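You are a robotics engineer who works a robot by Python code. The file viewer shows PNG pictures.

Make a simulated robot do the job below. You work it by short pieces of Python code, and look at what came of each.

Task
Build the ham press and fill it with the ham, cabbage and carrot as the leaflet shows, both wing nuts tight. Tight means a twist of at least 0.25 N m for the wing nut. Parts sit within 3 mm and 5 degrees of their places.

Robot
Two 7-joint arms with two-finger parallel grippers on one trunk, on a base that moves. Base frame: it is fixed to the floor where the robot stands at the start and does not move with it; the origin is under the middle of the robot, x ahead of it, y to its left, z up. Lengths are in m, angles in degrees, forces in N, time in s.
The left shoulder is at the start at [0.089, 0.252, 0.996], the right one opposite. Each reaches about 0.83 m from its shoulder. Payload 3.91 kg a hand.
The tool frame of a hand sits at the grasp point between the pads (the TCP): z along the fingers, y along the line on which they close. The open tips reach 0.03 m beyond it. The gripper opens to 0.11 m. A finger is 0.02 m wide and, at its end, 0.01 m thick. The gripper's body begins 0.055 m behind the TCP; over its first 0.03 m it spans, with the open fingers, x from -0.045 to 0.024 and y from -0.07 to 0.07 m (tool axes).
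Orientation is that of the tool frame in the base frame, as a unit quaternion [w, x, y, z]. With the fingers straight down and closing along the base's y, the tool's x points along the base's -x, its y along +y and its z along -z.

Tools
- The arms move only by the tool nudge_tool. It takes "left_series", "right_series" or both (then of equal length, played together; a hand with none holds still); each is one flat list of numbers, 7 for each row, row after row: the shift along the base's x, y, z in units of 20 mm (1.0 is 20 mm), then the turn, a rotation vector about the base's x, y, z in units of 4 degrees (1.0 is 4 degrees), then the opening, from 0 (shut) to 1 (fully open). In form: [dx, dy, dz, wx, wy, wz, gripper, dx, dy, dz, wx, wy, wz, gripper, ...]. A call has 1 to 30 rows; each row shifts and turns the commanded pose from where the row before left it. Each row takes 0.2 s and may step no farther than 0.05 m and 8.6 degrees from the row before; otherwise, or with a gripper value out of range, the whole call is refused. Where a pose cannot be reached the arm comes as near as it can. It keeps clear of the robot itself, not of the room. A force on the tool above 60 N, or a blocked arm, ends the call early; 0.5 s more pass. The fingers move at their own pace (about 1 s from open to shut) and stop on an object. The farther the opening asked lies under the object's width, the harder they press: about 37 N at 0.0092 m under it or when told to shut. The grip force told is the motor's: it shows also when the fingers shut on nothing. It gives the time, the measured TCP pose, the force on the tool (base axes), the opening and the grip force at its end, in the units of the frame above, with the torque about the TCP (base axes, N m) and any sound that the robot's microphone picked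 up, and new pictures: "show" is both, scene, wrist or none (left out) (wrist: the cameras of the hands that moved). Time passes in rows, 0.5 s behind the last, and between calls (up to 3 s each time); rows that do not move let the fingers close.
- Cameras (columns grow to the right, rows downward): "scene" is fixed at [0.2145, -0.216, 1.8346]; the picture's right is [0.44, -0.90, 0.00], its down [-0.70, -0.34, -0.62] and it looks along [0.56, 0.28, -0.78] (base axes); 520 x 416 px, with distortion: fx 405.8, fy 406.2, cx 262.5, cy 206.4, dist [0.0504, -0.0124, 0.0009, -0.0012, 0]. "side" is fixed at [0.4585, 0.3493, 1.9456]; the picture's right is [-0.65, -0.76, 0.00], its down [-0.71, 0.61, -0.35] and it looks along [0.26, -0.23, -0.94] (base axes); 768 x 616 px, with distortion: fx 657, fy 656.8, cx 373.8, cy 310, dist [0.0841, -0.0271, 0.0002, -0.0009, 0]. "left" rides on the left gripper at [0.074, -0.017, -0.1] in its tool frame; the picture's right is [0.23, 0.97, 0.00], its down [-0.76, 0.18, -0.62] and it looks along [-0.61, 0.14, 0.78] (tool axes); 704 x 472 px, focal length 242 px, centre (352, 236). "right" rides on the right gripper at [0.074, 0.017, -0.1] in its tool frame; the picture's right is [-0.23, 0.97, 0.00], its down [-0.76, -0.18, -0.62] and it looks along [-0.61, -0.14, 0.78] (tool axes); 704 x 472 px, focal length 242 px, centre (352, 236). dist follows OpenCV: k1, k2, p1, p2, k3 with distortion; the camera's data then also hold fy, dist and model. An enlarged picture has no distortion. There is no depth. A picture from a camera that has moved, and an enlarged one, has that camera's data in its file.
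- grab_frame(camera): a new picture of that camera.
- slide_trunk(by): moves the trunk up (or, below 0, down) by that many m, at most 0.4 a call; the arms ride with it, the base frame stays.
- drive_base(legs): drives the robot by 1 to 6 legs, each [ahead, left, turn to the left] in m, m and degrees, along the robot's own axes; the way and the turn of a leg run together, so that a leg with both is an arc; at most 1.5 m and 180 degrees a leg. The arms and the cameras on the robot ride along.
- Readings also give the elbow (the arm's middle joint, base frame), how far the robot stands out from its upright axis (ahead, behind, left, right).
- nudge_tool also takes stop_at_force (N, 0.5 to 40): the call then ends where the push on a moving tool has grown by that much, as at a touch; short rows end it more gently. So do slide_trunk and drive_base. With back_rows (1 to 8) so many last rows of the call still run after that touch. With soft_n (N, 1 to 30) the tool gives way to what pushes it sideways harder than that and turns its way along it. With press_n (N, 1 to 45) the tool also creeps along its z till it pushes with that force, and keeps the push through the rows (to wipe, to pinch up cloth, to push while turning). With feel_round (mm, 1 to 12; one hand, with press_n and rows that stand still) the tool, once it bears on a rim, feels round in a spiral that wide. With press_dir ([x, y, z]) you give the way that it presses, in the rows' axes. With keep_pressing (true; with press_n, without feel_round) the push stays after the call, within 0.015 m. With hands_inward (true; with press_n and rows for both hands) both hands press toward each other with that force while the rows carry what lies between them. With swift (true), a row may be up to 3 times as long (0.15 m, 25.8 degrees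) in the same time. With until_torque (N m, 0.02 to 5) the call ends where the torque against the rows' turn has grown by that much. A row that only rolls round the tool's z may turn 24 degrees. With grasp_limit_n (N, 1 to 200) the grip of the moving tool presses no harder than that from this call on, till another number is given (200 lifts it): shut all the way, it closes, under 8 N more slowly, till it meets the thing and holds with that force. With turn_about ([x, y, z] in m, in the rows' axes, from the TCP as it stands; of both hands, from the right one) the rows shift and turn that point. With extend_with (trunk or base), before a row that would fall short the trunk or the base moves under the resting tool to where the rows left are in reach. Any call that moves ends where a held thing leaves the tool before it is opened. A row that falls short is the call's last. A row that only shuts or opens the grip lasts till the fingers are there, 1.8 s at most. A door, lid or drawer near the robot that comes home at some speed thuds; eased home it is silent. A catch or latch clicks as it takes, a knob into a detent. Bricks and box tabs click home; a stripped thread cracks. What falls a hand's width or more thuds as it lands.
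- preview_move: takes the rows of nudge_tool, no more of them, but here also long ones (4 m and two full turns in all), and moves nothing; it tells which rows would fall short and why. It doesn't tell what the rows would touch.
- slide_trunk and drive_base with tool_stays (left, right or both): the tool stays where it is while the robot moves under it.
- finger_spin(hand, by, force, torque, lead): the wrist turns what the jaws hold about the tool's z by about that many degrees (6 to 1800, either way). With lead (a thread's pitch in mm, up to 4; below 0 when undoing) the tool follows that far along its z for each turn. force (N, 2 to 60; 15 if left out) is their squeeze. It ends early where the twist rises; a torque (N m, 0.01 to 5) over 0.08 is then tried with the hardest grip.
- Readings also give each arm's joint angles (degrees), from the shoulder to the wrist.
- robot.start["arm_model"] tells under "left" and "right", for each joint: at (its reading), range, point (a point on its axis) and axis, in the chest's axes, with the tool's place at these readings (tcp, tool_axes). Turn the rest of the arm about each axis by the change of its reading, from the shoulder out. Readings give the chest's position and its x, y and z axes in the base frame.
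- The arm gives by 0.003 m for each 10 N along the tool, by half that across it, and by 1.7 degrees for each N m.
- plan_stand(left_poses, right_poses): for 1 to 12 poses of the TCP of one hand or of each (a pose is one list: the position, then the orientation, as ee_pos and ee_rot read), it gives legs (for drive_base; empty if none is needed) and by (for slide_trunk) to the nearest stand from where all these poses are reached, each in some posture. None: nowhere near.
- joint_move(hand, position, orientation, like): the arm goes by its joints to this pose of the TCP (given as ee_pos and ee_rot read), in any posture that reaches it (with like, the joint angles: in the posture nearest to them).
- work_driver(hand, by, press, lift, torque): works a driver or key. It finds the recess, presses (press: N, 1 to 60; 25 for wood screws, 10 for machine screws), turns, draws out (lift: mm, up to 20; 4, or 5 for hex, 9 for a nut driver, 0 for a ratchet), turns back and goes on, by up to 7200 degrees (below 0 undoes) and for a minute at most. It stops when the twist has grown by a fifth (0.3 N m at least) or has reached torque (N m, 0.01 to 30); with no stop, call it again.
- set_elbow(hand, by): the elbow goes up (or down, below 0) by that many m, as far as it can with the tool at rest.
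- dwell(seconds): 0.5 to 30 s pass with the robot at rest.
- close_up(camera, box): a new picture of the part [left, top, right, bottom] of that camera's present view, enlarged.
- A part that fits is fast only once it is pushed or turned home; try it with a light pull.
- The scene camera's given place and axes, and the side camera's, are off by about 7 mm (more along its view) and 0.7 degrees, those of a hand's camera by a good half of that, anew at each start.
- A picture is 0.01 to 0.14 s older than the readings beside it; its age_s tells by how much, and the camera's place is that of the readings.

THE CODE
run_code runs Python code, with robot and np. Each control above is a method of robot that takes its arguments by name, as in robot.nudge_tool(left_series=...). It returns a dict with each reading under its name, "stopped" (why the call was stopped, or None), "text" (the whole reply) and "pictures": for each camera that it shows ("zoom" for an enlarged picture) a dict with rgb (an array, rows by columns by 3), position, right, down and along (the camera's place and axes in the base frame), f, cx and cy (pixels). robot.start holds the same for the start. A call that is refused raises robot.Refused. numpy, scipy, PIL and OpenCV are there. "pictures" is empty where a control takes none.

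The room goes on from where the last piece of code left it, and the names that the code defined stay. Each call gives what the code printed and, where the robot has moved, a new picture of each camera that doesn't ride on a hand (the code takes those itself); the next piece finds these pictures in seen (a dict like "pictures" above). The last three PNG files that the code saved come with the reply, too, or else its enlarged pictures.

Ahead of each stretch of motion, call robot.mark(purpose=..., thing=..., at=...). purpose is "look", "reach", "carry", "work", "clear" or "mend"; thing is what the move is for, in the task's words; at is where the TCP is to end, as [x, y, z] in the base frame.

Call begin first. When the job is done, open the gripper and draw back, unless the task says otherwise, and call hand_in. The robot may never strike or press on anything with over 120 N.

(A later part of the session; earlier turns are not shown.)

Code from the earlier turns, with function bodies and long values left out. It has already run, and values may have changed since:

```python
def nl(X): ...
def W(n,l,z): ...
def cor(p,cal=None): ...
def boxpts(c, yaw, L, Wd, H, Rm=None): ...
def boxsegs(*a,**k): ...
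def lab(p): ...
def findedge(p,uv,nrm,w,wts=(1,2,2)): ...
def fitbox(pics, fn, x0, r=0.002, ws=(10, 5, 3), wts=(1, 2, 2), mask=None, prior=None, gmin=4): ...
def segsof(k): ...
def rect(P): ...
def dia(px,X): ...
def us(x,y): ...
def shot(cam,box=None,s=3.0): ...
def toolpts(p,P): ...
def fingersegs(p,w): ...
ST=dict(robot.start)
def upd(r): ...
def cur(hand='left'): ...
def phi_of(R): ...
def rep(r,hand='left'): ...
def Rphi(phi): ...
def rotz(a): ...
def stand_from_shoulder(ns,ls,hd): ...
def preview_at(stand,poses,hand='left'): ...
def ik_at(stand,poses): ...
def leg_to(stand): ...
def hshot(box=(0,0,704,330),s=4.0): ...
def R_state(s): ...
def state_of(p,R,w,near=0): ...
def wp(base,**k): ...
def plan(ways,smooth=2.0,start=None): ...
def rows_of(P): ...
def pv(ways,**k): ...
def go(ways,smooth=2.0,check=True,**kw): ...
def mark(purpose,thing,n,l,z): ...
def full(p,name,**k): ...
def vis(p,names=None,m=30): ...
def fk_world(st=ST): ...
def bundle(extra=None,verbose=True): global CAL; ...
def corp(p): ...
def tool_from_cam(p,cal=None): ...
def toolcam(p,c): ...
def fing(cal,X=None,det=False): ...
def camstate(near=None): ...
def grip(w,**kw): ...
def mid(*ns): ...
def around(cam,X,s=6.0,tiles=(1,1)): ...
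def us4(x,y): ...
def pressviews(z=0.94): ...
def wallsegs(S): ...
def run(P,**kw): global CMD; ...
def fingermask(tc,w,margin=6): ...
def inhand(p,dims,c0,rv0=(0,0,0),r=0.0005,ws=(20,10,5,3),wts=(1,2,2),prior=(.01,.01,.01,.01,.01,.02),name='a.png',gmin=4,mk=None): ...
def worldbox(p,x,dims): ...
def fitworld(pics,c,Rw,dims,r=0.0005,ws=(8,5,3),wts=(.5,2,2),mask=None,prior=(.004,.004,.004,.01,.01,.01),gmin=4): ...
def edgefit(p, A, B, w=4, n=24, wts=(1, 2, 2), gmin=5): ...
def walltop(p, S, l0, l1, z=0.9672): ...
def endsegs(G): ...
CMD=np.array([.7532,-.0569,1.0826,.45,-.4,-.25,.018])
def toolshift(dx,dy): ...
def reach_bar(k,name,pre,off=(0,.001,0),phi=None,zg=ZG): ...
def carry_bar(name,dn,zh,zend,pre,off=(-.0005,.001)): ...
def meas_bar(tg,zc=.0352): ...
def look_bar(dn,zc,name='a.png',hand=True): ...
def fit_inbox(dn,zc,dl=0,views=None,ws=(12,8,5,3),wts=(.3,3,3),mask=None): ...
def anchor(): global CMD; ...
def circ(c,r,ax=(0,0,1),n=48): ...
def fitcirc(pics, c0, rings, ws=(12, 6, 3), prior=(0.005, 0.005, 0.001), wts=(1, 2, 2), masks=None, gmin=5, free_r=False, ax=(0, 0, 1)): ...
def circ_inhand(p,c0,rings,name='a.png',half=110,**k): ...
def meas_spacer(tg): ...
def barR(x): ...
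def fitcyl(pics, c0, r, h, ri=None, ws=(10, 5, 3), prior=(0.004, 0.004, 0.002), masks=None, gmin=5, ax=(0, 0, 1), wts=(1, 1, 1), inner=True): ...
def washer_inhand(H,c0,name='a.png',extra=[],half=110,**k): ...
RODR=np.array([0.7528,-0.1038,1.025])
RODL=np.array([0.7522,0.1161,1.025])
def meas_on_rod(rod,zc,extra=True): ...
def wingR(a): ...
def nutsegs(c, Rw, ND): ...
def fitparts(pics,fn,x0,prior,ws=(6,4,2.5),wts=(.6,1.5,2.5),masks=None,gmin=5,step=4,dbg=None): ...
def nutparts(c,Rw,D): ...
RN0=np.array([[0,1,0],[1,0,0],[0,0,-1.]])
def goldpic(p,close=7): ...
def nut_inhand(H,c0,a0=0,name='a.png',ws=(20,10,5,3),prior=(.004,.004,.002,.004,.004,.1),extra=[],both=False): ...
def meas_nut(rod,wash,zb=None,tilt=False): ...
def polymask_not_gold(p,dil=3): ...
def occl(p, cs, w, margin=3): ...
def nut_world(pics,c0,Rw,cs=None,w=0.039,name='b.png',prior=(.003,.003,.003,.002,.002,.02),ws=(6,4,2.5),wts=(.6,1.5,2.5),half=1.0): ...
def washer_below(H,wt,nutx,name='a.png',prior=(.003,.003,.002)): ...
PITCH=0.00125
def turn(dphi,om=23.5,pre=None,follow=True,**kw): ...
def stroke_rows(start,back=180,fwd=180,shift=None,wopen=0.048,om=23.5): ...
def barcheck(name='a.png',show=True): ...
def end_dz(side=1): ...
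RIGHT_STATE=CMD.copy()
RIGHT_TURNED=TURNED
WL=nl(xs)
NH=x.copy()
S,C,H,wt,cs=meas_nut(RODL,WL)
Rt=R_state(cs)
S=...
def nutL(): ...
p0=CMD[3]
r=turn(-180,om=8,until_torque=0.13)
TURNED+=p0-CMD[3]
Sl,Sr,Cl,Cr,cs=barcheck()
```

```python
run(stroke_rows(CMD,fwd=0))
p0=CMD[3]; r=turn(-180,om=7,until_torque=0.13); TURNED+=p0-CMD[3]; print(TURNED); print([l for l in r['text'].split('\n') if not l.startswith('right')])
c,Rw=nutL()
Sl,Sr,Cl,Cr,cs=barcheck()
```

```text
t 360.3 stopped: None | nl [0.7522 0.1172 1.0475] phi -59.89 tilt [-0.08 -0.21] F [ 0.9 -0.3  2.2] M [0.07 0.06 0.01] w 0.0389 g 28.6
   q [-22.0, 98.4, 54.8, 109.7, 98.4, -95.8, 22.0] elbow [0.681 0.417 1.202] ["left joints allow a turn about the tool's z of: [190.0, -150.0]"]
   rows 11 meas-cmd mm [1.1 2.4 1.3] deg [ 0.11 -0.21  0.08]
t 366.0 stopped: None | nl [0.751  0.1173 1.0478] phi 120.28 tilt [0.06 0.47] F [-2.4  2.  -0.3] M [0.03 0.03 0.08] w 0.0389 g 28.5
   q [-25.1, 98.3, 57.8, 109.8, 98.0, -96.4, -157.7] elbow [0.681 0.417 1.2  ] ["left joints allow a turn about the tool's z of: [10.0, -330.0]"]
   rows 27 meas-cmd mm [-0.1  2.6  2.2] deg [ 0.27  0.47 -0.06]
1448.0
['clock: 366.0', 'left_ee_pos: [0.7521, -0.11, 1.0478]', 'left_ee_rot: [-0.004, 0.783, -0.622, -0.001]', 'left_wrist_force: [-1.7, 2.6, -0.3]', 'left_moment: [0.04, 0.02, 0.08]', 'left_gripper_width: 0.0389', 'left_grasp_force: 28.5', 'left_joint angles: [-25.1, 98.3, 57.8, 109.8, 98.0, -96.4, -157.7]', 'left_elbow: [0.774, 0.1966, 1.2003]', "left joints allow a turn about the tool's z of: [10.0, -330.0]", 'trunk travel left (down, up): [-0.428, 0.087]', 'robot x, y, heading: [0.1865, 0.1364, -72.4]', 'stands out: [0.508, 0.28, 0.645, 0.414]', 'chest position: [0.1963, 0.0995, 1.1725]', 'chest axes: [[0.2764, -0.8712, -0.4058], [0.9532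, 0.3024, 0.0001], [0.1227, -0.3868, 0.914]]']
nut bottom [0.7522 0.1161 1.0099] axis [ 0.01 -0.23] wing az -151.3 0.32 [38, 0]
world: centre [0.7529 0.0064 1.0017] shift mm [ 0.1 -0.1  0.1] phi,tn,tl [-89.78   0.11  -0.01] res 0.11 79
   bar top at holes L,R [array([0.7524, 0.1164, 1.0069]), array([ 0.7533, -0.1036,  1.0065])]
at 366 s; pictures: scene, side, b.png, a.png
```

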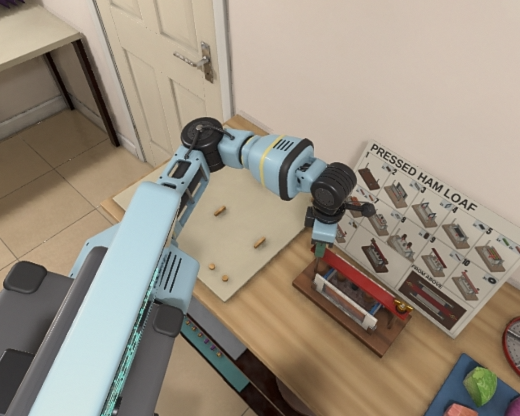

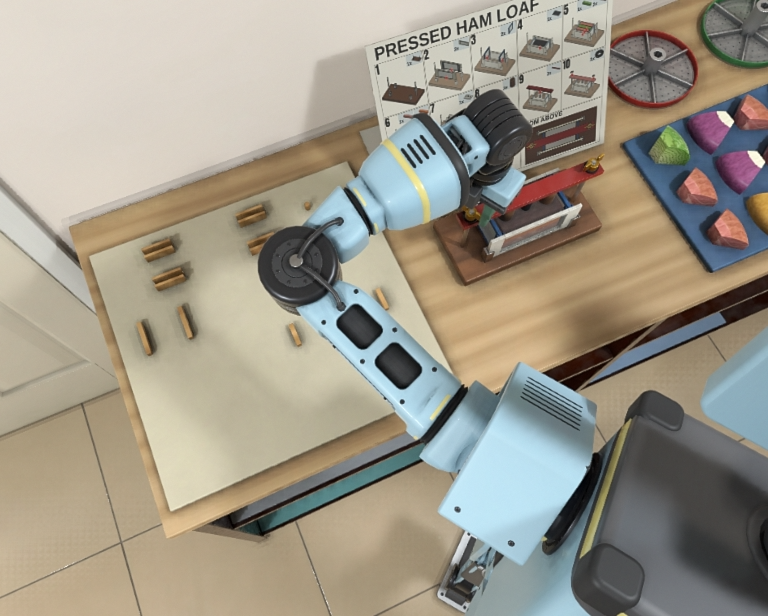

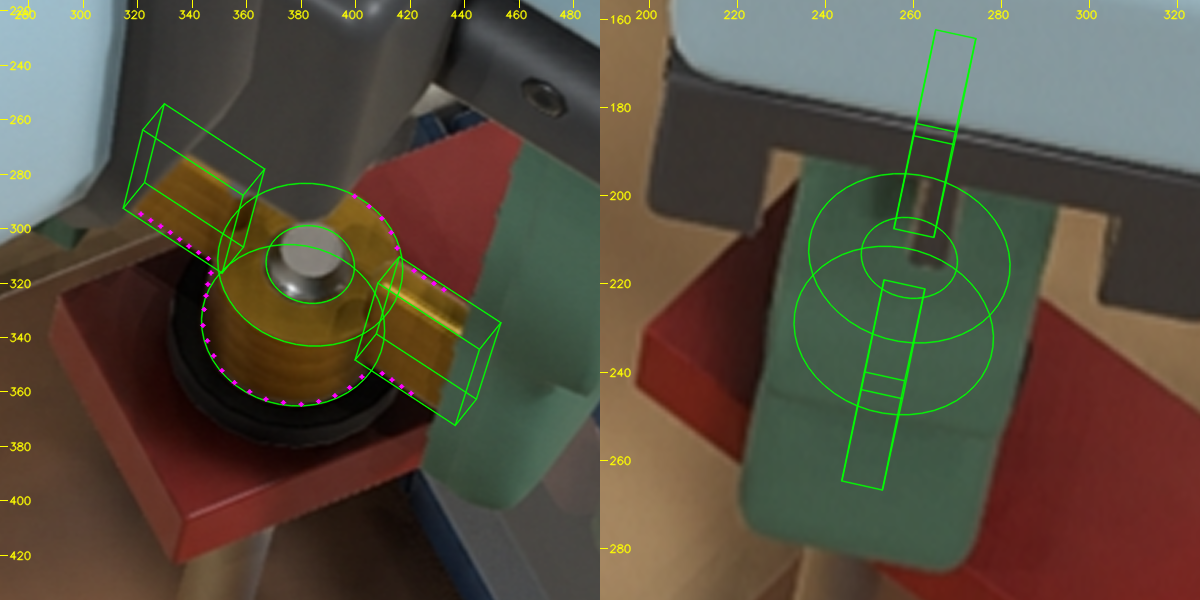

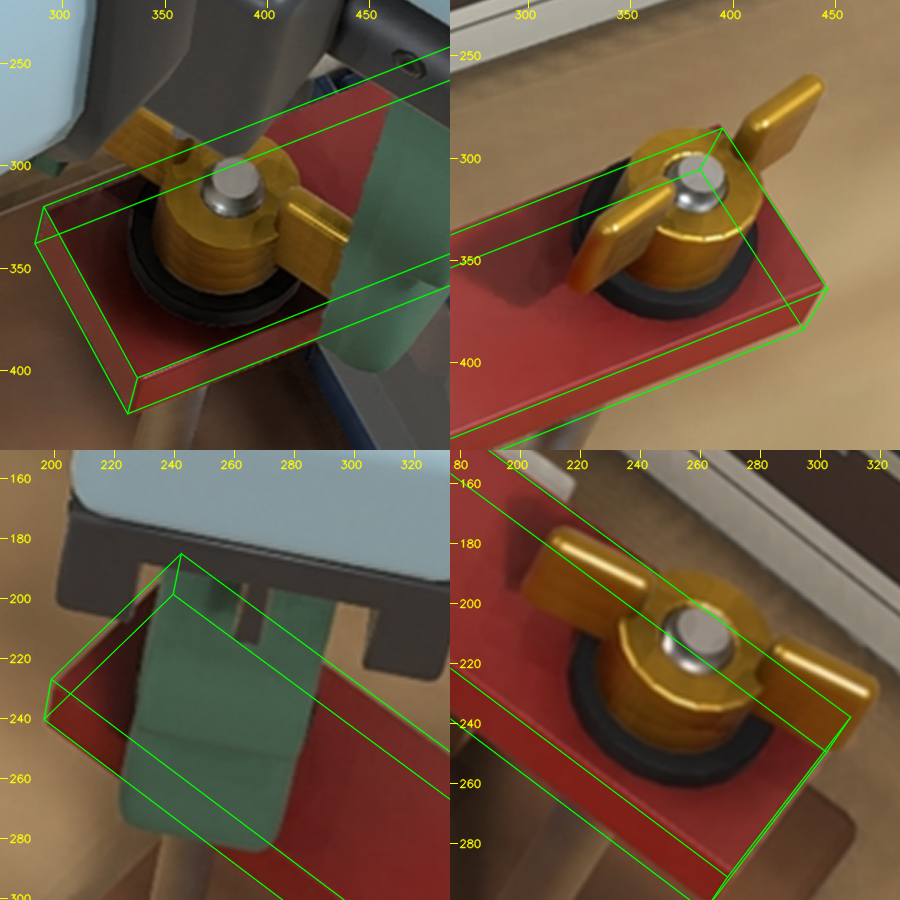

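```python
run(stroke_rows(CMD,fwd=0,shift=dict(dn=-0.0001,dl=0.0001)))
p0=CMD[3]; r=turn(-140,om=5,until_torque=0.22); TURNED+=p0-CMD[3]; print(TURNED); print([l for l in r['text'].split('\n') if not l.startswith('right')])
c,Rw=nutL()
Sl,Sr,Cl,Cr,cs=barcheck(); print(cs,CMD)
```

```text
t 369.6 stopped: None | nl [0.7519 0.1178 1.0467] phi -60.05 tilt [-0.04 -0.11] F [-0.9  0.5 -0.3] M [ 0.03 -0.02 -0.11] w 0.0389 g 28.4
   q [-24.3, 98.2, 56.8, 109.7, 98.1, -95.8, 21.9] elbow [0.681 0.417 1.203] ["left joints allow a turn about the tool's z of: [190.0, -150.0]"]
   rows 11 meas-cmd mm [0.9 3.  1.1] deg [-0.05 -0.11  0.04]
t 375.8 stopped: None | nl [0.7521 0.118  1.0481] phi 160.26 tilt [-0.11  0.23] F [-1.9  1.6  0.1] M [-0.07  0.04  0.12] w 0.0389 g 28.2
   q [-27.3, 98.1, 60.1, 109.7, 97.8, -96.5, -117.7] elbow [0.682 0.415 1.198] ["left joints allow a turn about the tool's z of: [50.0, -290.0]"]
   rows 29 meas-cmd mm [1.  3.1 3. ] deg [0.26 0.23 0.11]
1588.0
['clock: 375.8', 'left_ee_pos: [0.7533, -0.1097, 1.0481]', 'left_ee_rot: [-0.002, 0.949, -0.317, -0.001]', 'left_wrist_force: [-1.3, 2.1, 0.1]', 'left_moment: [-0.05, 0.06, 0.12]', 'left_gripper_width: 0.0389', 'left_grasp_force: 28.2', 'left_joint angles: [-27.3, 98.1, 60.1, 109.7, 97.8, -96.5, -117.7]', 'left_elbow: [0.7738, 0.195, 1.1984]', "left joints allow a turn about the tool's z of: [50.0, -290.0]", 'trunk travel left (down, up): [-0.428, 0.087]', 'robot x, y, heading: [0.1865, 0.1364, -72.4]', 'stands out: [0.481, 0.28, 0.645, 0.414]', 'chest position: [0.1962, 0.0997, 1.173]', 'chest axes: [[0.2765, -0.8715, -0.4049], [0.9532, 0.3024, 0.0001], [0.1223, -0.386, 0.9143]]']
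nut bottom [0.7523 0.1162 1.0096] axis [ 0.1  -0.14] wing az -111.8 0.28 [40, 23]
world: centre [0.7526 0.006  1.0008] shift mm [-0.2 -0.5 -0.8] phi,tn,tl [-89.48  -0.11  -0.01] res 0.22 91
   bar top at holes L,R [array([0.7516, 0.116 , 1.0056]), array([ 0.7536, -0.104 ,  1.006 ])]
[   0.7523    0.1175    1.0461 -199.8195    0.137     0.0991    0.    ] [   0.751     0.1148    1.0451 -200.        0.        0.        0.    ]
at 376 s; pictures: scene, side, b.png, a.png
```

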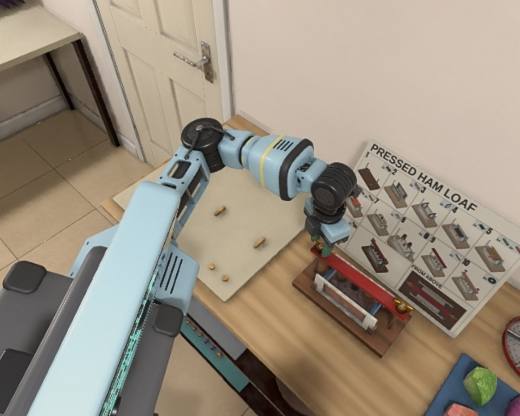

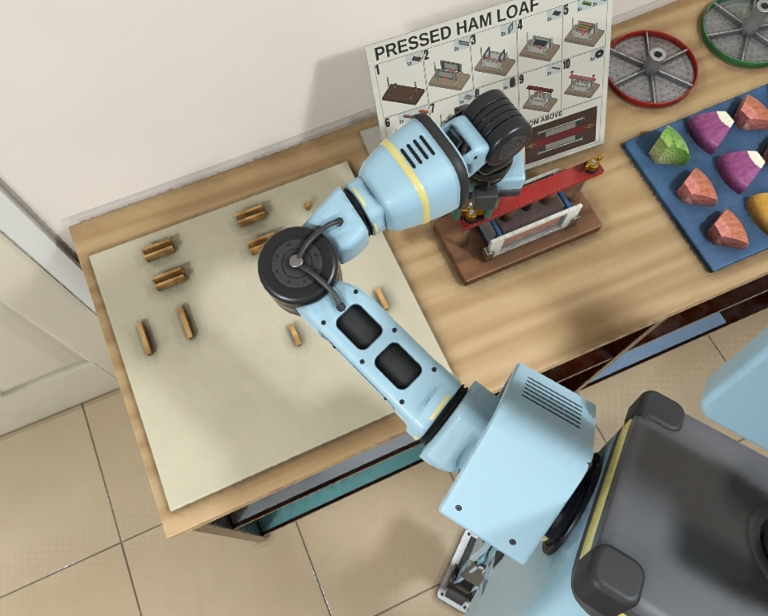

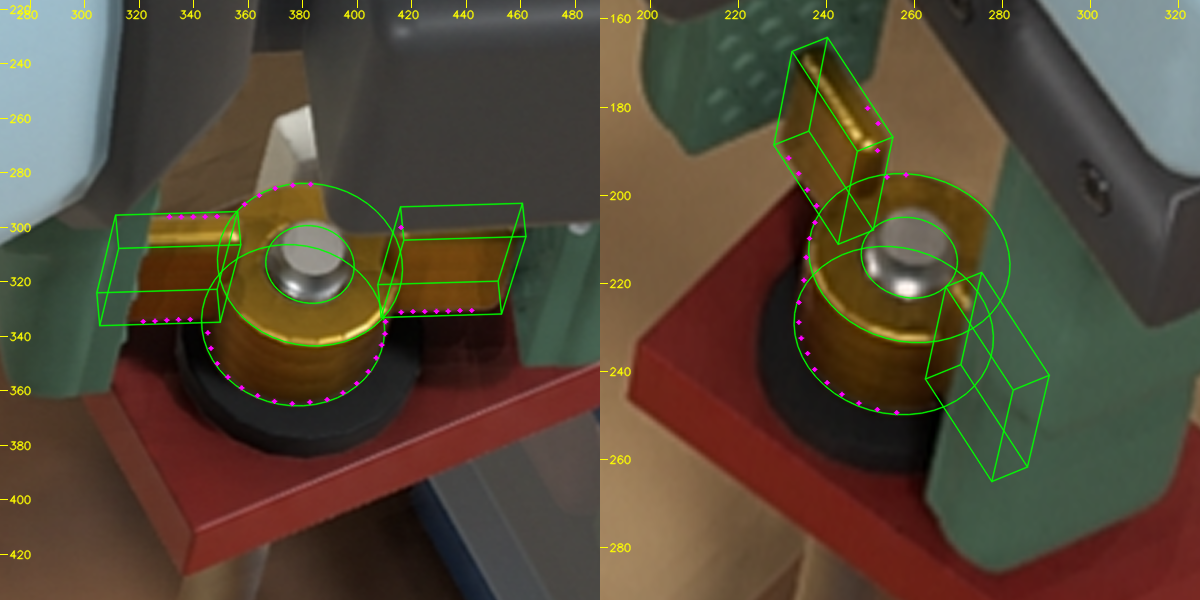

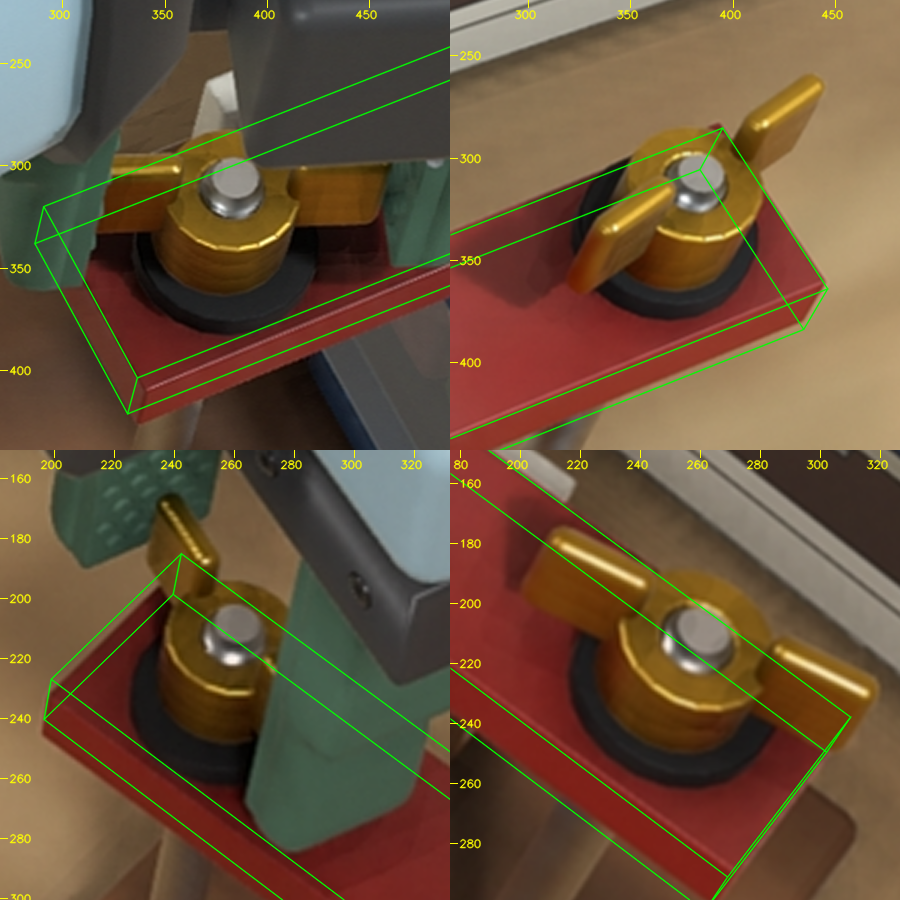

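```python
p0=CMD[3]; r=turn(-42,om=6,until_torque=0.18); TURNED+=p0-CMD[3]; print(TURNED)
r=robot.dwell(seconds=0.6); print([l for l in r['text'].split('\n') if not l.startswith('right')]); upd(r)
c,Rw=nutL()
```

```text
t 377.8 stopped: None | nl [0.7523 0.1181 1.0479] phi 118.23 tilt [-0.02  0.26] F [-0.6  3.8 -0.8] M [-0.02  0.02  0.17] w 0.0389 g 29.1
   q [-25.8, 98.2, 58.4, 109.8, 97.9, -96.3, -159.7] elbow [0.679 0.415 1.2  ] ["left joints allow a turn about the tool's z of: [10.0, -330.0]"]
   rows 8 meas-cmd mm [1.3 3.3 3. ] deg [0.23 0.26 0.02]
1630.0
['clock: 378.5', 'left_ee_pos: [0.7536, -0.1096, 1.0479]', 'left_ee_rot: [-0.002, 0.771, -0.636, -0.001]', 'left_wrist_force: [1.2, 3.8, 0.3]', 'left_mean force: [0.35, 3.65, -0.18]', 'left_moment: [-0.01, 0.02, 0.09]', 'left_gripper_width: 0.0389', 'left_grasp_force: 28.5', 'left_joint angles: [-25.8, 98.3, 58.3, 109.7, 97.9, -96.4, -159.9]', 'left_elbow: [0.7749, 0.1944, 1.2018]', 'trunk travel left (down, up): [-0.428, 0.087]', 'robot x, y, heading: [0.1865, 0.1364, -72.4]', 'stands out: [0.509, 0.28, 0.646, 0.413]', 'chest position: [0.1967, 0.0997, 1.1729]', 'chest axes: [[0.2763, -0.8715, -0.4051], [0.9532, 0.3024, -0.0003], [0.1227, -0.3861, 0.9143]]']
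nut bottom [0.7522 0.1162 1.0094] axis [ 0.09 -0.3 ] wing az -152.9 0.25 [40, 0]
at 379 s; pictures: scene, side, b.png
```

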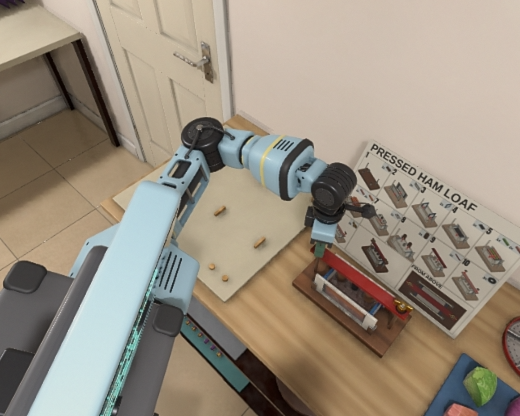

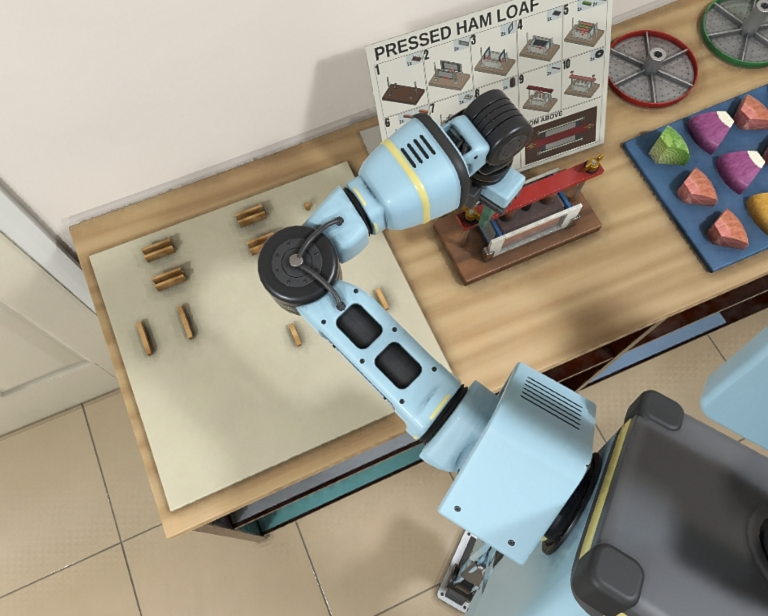

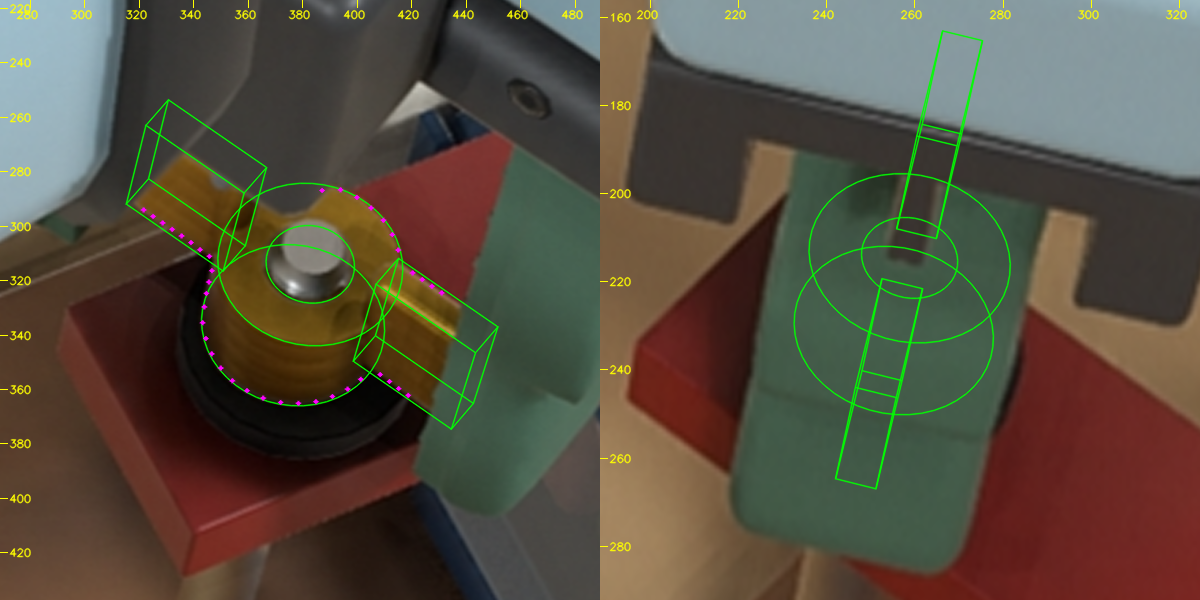

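```python
LEFT_STATE=CMD.copy(); LEFT_TURNED=TURNED; print(RIGHT_STATE,LEFT_STATE)
def hop(to,phi,z):
    a=CMD[3]; d=phi-a; s=np.sign(to[1]-CMD[1])
    return [dict(z=1.072,dphi=d*.17,t=2.5,om=22,w=0.052),dict(z=1.088,dl=s*0.02,dphi=d*.09,t=1.3,om=22),dict(n=to[0],l=to[1]-s*0.02,dphi=d*.37,t=5,om=22),dict(l=to[1],z=1.078,dphi=d*.09,t=1.3,om=22),dict(z=1.072,dphi=d*.07,t=1,om=22),dict(z=z,phi=phi,t=3,om=22)]
mark('clear','wing nut',CMD[0],CMD[1],1.085)
grip(0.049)
mark('reach','wing nut',RODR[0],RODR[1],1.044)
go(hop([0.7524,-0.1050],12.8,1.0435),smooth=1.5,swift=True)
H=hshot(box=(250,80,460,290),s=6)
x=nut_inhand(H,[0,0,.0340],prior=(.004,.004,.001,.004,.004,.1),both=True)
Sl,Sr,Cl,Cr,cs=barcheck(name='b.png')
```

```text
[   0.7527   -0.1046    1.0431 -165.        0.        0.        0.    ] [   0.751     0.1148    1.0449 -242.        0.        0.        0.    ]
t 379.6 stopped: None | nl [0.7516 0.1153 1.0474] phi 118.00 tilt [0.26 0.02] F [-0.4 -0.   0.5] M [ 0.01  0.01 -0.02] w 0.0491 g 0.0
   q [-25.7, 98.2, 58.5, 109.9, 97.7, -96.1, -159.8] elbow [0.68  0.415 1.203] ["left joints allow a turn about the tool's z of: [10.0, -330.0]"]
   rows 1 meas-cmd mm [0.6 0.5 2.5] deg [-0.    0.02 -0.26]
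t 383.3 stopped: None | nl [ 0.7526 -0.1049  1.0455] phi 12.96 tilt [-0.14  0.08] F [0.8 0.4 0.4] M [ 0.01  0.03 -0.03] w 0.0517 g 0.0
   q [-36.5, 141.1, 49.6, 74.4, 118.2, -78.1, 92.4] elbow [0.674 0.192 1.288] ["left joints allow a turn about the tool's z of: [270.0, -80.0]"]
   rows 16 meas-cmd mm [0.2 0.1 2. ] deg [0.16 0.08 0.14]
nut bottom in tool mm [ 0.66  0.55 34.23] rot [ 0.01  0.05 -0.59] 0.48 97
world: centre [0.7527 0.0063 1.0005] shift mm [-0.1 -0.3 -1.1] phi,tn,tl [-89.62  -0.48  -0.03] res 0.14 75
   bar top at holes L,R [array([0.752 , 0.1163, 1.0046]), array([ 0.7534, -0.1037,  1.0064])]
at 383 s; pictures: scene, side, a.png, b.png
```

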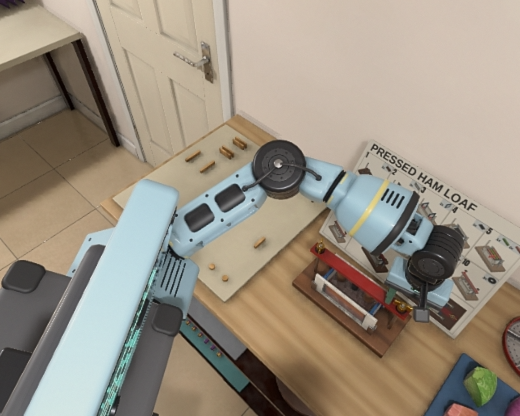

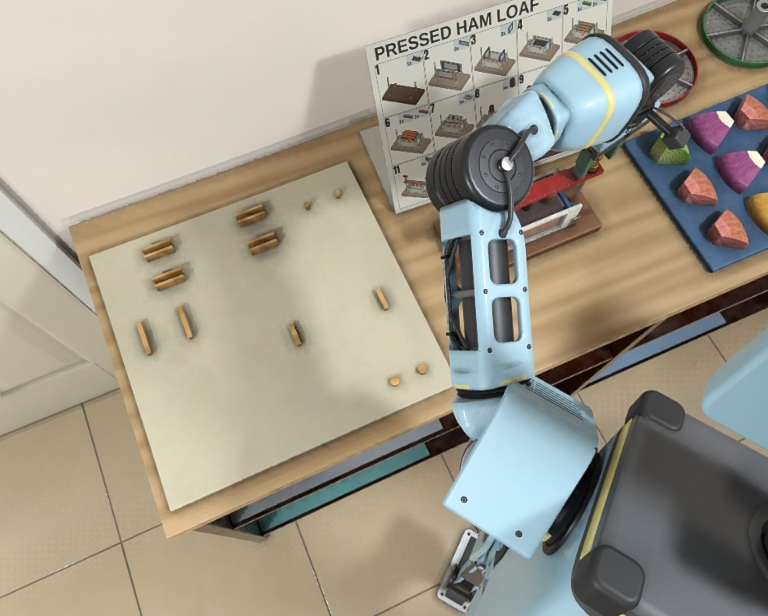

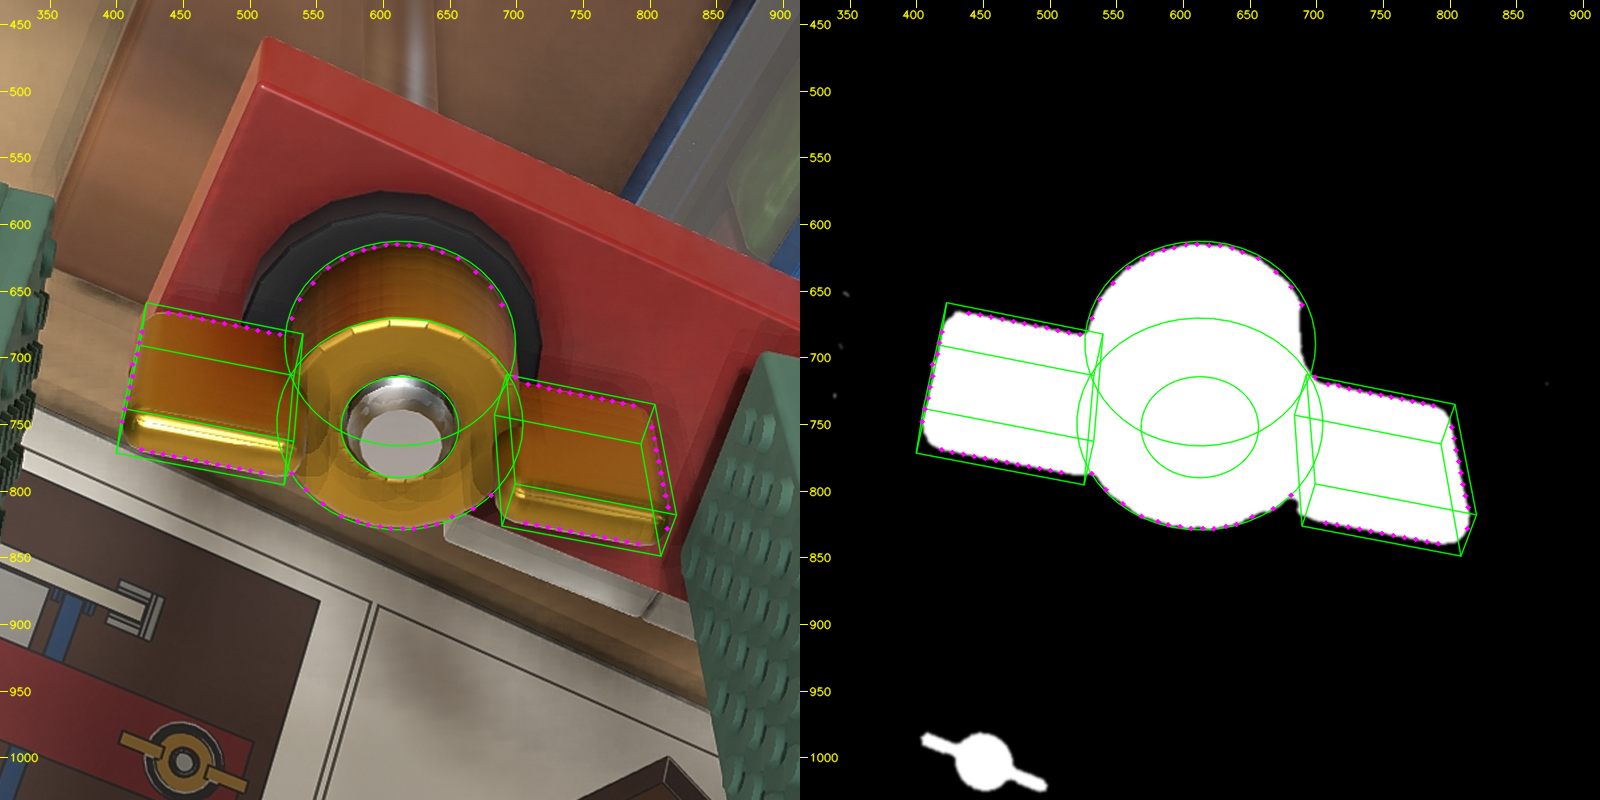

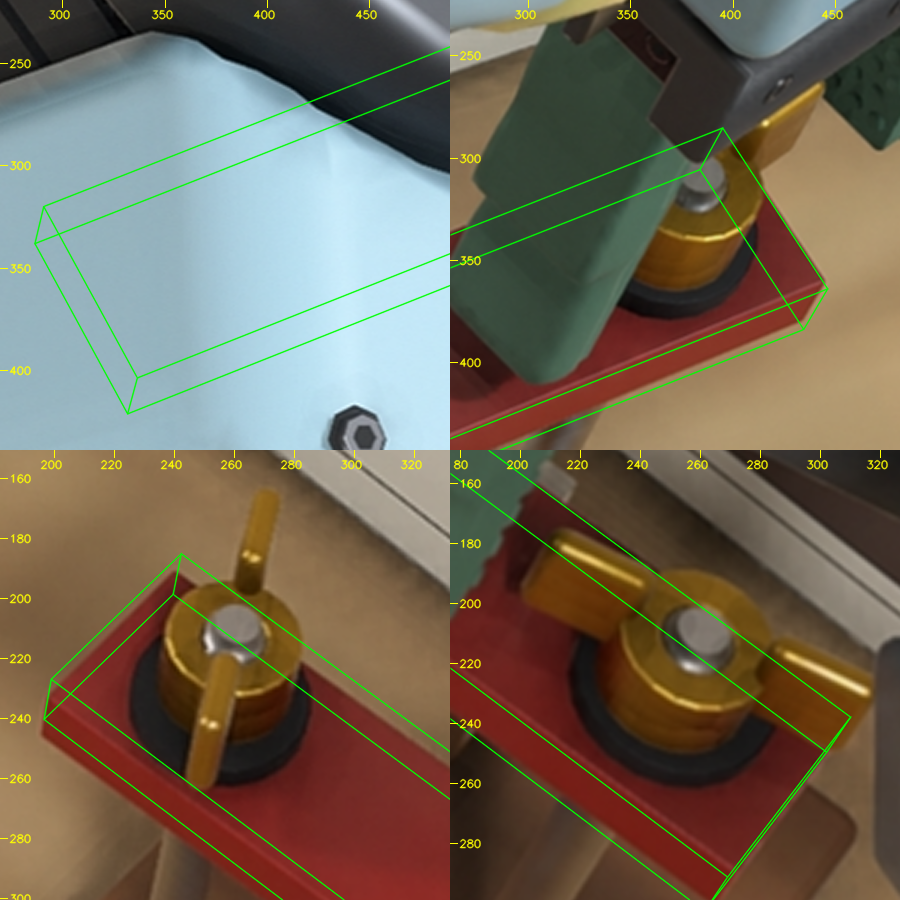

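```python
TURNED=RIGHT_TURNED
def nutR(name='b.png'):
    S=around('side',W(*RODR)); C=around('scene',W(*RODR)); cs=camstate()
    return nut_world([S,C],W(0.7530,-0.1038,1.0149-PITCH*TURNED/360),R_state(cs)@RN0,cs,prior=(.0002,.0002,.003,.002,.002,.1),name=name)
s1=wp(CMD,dphi=0.6,w=0.045,dz=-0.0005,**toolshift(0.0004,0.0007))
run(np.array([CMD,s1,wp(s1,w=0.0)]))
mark('work','wing nut',RODR[0],RODR[1],1.043)
p0=CMD[3]; r=turn(-255,om=10,until_torque=0.30); TURNED+=p0-CMD[3]; print(TURNED); print([l for l in r['text'].split('\n') if not l.startswith('right')])
c,Rw=nutR()
Sl,Sr,Cl,Cr,cs=barcheck(); print(cs,CMD)
```

```text
t 384.1 stopped: None | nl [ 0.7532 -0.1026  1.0453] phi 13.42 tilt [-0.06  0.22] F [ 0.6 -1.7  0.2] M [-0.05  0.05 -0.04] w 0.0392 g 27.6
   q [-36.3, 141.0, 49.4, 74.9, 118.1, -78.0, 93.1] elbow [0.67  0.192 1.286] ["left joints allow a turn about the tool's z of: [270.0, -80.0]"]
   rows 2 meas-cmd mm [1.4 1.9 2.3] deg [0.02 0.22 0.06]
t 390.3 stopped: stopped in row 15 (left hand): the torque grew by the amount asked; the commanded pose is now the measured one | nl [ 0.7536 -0.102   1.0449] phi -115.51 tilt [ 0.16 -0.01] F [0.6 0.5 0.2] M [-0.02  0.03 -0.22] w 0.0392 g 27.5
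   q [-42.8, 137.1, 62.9, 75.5, 108.9, -84.2, -32.7] elbow [0.686 0.199 1.258] ["left joints allow a turn about the tool's z of: [140.0, -210.0]", 'stopped in row 15 (left hand): the torque grew by the amount asked; the commanded pose is now the measured one']
   rows 27 meas-cmd mm [1.7 2.4 2.3] deg [ 0.06 -0.01 -0.16]
1443.9711538461538
['clock: 390.3', 'left_ee_pos: [0.6897, -0.3203, 1.0449]', 'left_ee_rot: [0.001, 0.916, 0.401, 0.001]', 'left_wrist_force: [0.7, 0.3, 0.2]', 'left_moment: [-0.01, 0.03, -0.22]', 'left_gripper_width: 0.0392', 'left_grasp_force: 27.5', 'left_joint angles: [-42.8, 137.1, 62.9, 75.5, 108.9, -84.2, -32.7]', 'left_elbow: [0.7139, -0.0131, 1.2577]', "left joints allow a turn about the tool's z of: [140.0, -210.0]", 'trunk travel left (down, up): [-0.426, 0.088]', 'robot x, y, heading: [0.1865, 0.1364, -72.4]', 'stands out: [0.648, 0.28, 0.536, 0.413]', 'chest position: [0.197, 0.1003, 1.1735]', 'chest axes: [[0.2764, -0.8712, -0.4057], [0.9532, 0.3024, -0.0001], [0.1227, -0.3867, 0.914]]', 'stopped in row 15 (left hand): the torque grew by the amount asked; the commanded pose is now the measured one']
nut bottom [ 0.7531 -0.1038  1.0098] axis [-0.13 -0.05] wing az -24.5 0.18 [19, 18]
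world: centre [0.7522 0.0062 1.001 ] shift mm [-0.6 -0.3 -0.6] phi,tn,tl [-90.    -0.76  -0.03] res 0.16 71
   bar top at holes L,R [array([0.7522, 0.1163, 1.0045]), array([ 0.7522, -0.1037,  1.0074])]
[   0.7538   -0.1021    1.0459 -115.4857    0.0507   -0.1354    0.    ] [   0.7519   -0.1044    1.0426 -115.5712    0.        0.        0.    ]
at 390 s; pictures: scene, side, b.png, a.png
```

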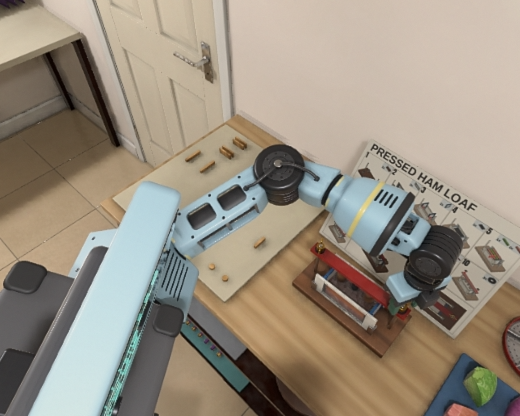

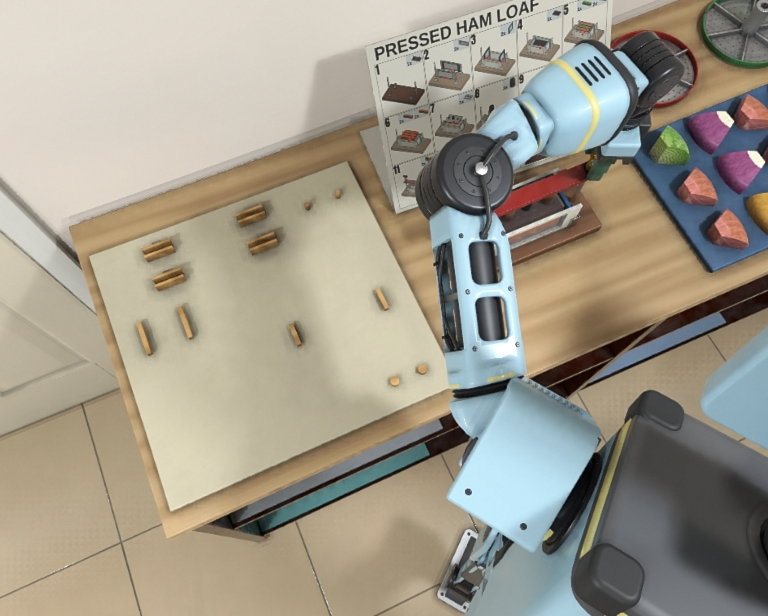

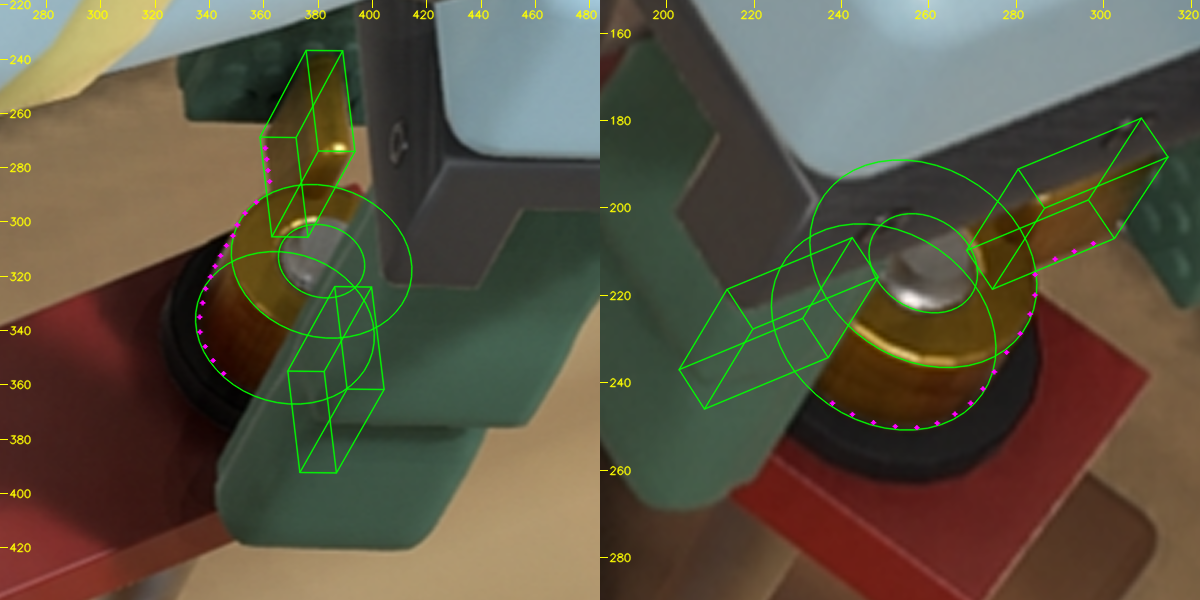

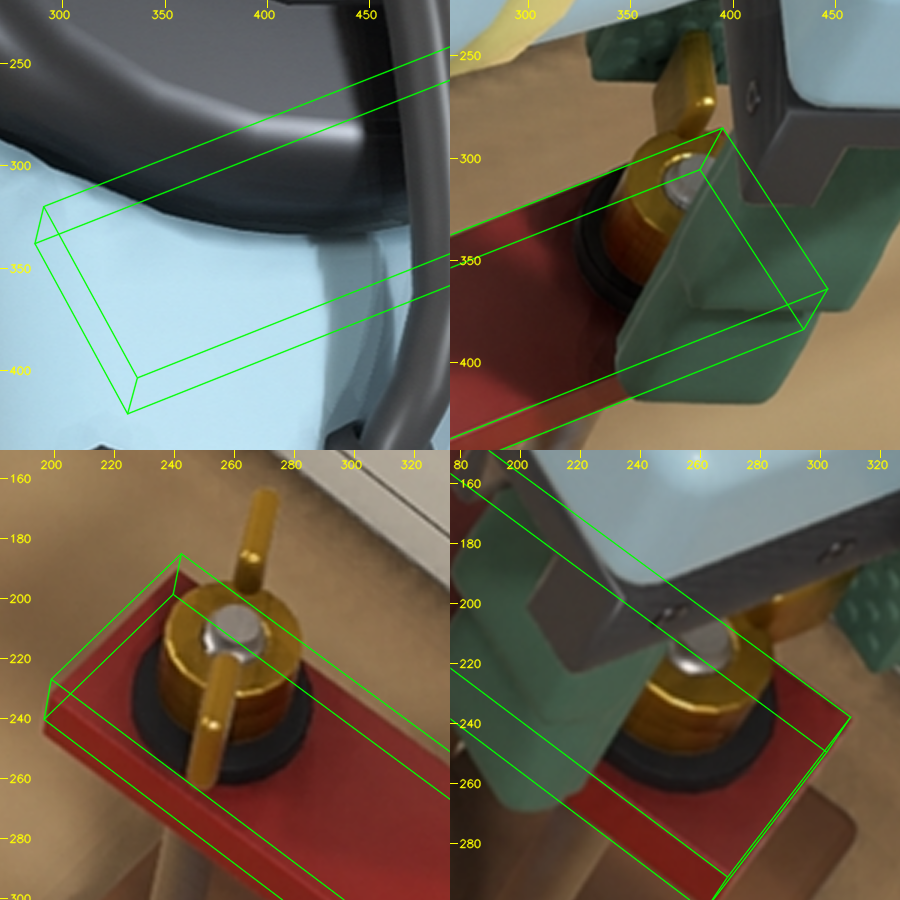

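```python
p0=CMD[3]; r=turn(-8,om=1.0,until_torque=0.60); TURNED+=p0-CMD[3]; print(TURNED); print([l for l in r['text'].split('\n') if l.startswith(('left_mo','left_j','stop','sound','heard')) or 'sound' in l])
c,Rw=nutR(); print(camstate())
```

```text
t 392.7 stopped: None | nl [ 0.7535 -0.1019  1.0449] phi -122.20 tilt [ 0.23 -0.11] F [ 2.  -2.4 -0.2] M [0.02 0.02 0.31] w 0.0392 g 27.0
   q [-42.8, 136.9, 63.2, 75.8, 108.6, -84.2, -39.3] elbow [0.685 0.201 1.256] ["left joints allow a turn about the tool's z of: [130.0, -220.0]"]
   rows 9 meas-cmd mm [1.7 2.5 2.4] deg [ 1.37 -0.11 -0.23]
1451.9711538461538
['left_moment: [0.02, 0.01, 0.31]', 'left_joint angles: [-42.8, 136.9, 63.2, 75.8, 108.6, -84.2, -39.3]']
nut bottom [ 0.753  -0.1038  1.0099] axis [-0.28  0.06] wing az -31.0 0.17 [10, 19]
[   0.7544   -0.1022    1.0457 -122.2046   -0.0617   -0.2772    0.    ]
at 393 s; pictures: scene, side, b.png
```

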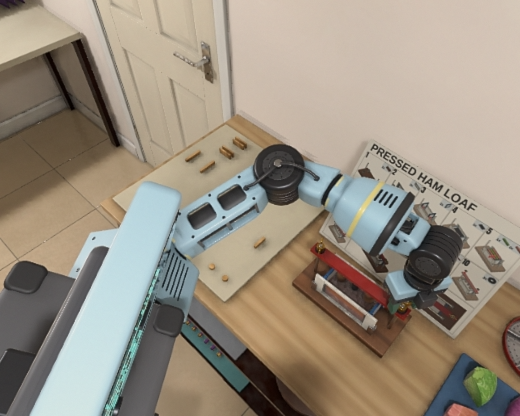

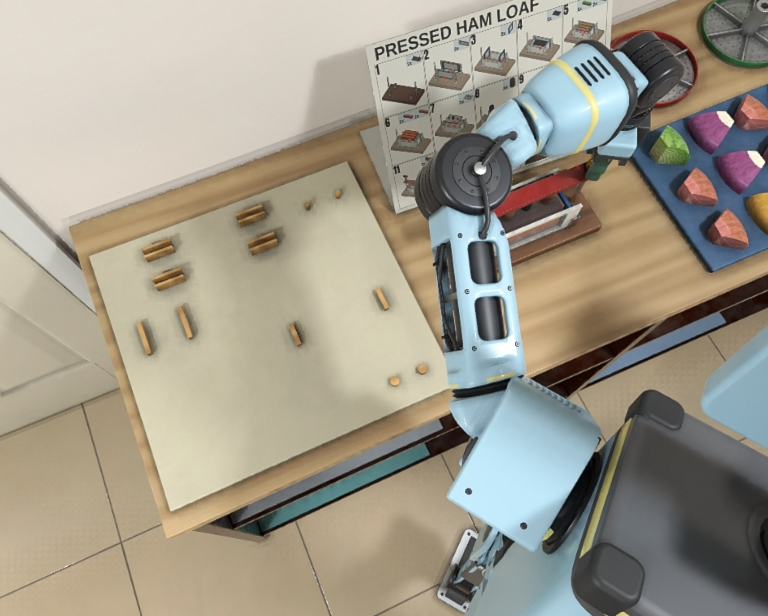

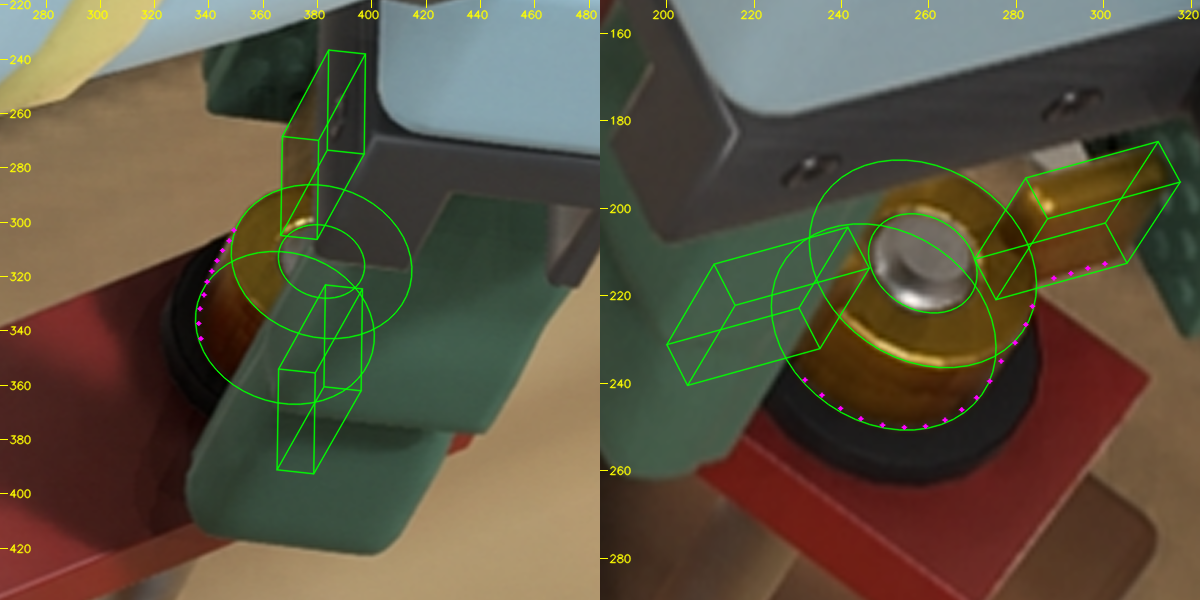

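```python
p0=CMD[3]; r=turn(-58.6,om=4,until_torque=0.17); TURNED+=p0-CMD[3]; print(TURNED); print([l for l in r['text'].split('\n') if l.startswith(('left_mo','left_j','stop','sound','heard')) or 'sound' in l])
c,Rw=nutR(); print(camstate())
Sl,Sr,Cl,Cr,cs=barcheck()
```

```text
t 396.5 stopped: None | nl [ 0.7532 -0.1024  1.0451] phi 177.97 tilt [ 0.03 -0.23] F [ 1.9 -2.4  1.2] M [ 0.02  0.03 -0.22] w 0.0346 g 27.3
   q [-45.2, 136.1, 67.5, 75.6, 106.2, -86.2, -98.5] elbow [0.689 0.2   1.246] ["left joints allow a turn about the tool's z of: [70.0, -280.0]"]
   rows 16 meas-cmd mm [1.3 2.  2.8] deg [ 0.15 -0.23 -0.03]
1510.5711538461537
['left_moment: [0.03, 0.02, -0.22]', 'left_joint angles: [-45.2, 136.1, 67.5, 75.6, 106.2, -86.2, -98.5]']
nut bottom [ 0.7531 -0.1038  1.0098] axis [-0.13  0.17] wing az -89.0 0.47 [21, 29]
[   0.7528   -0.1042    1.0461 -182.0657   -0.1737   -0.1234    0.    ]
world: centre [0.7525 0.0061 1.0002] shift mm [-0.3 -0.4 -1.4] phi,tn,tl [-90.    -0.38  -0.06] res 0.16 81
   bar top at holes L,R [array([0.7524, 0.1161, 1.0045]), array([ 0.7525, -0.1039,  1.006 ])]
at 397 s; pictures: scene, side, b.png, a.png
```

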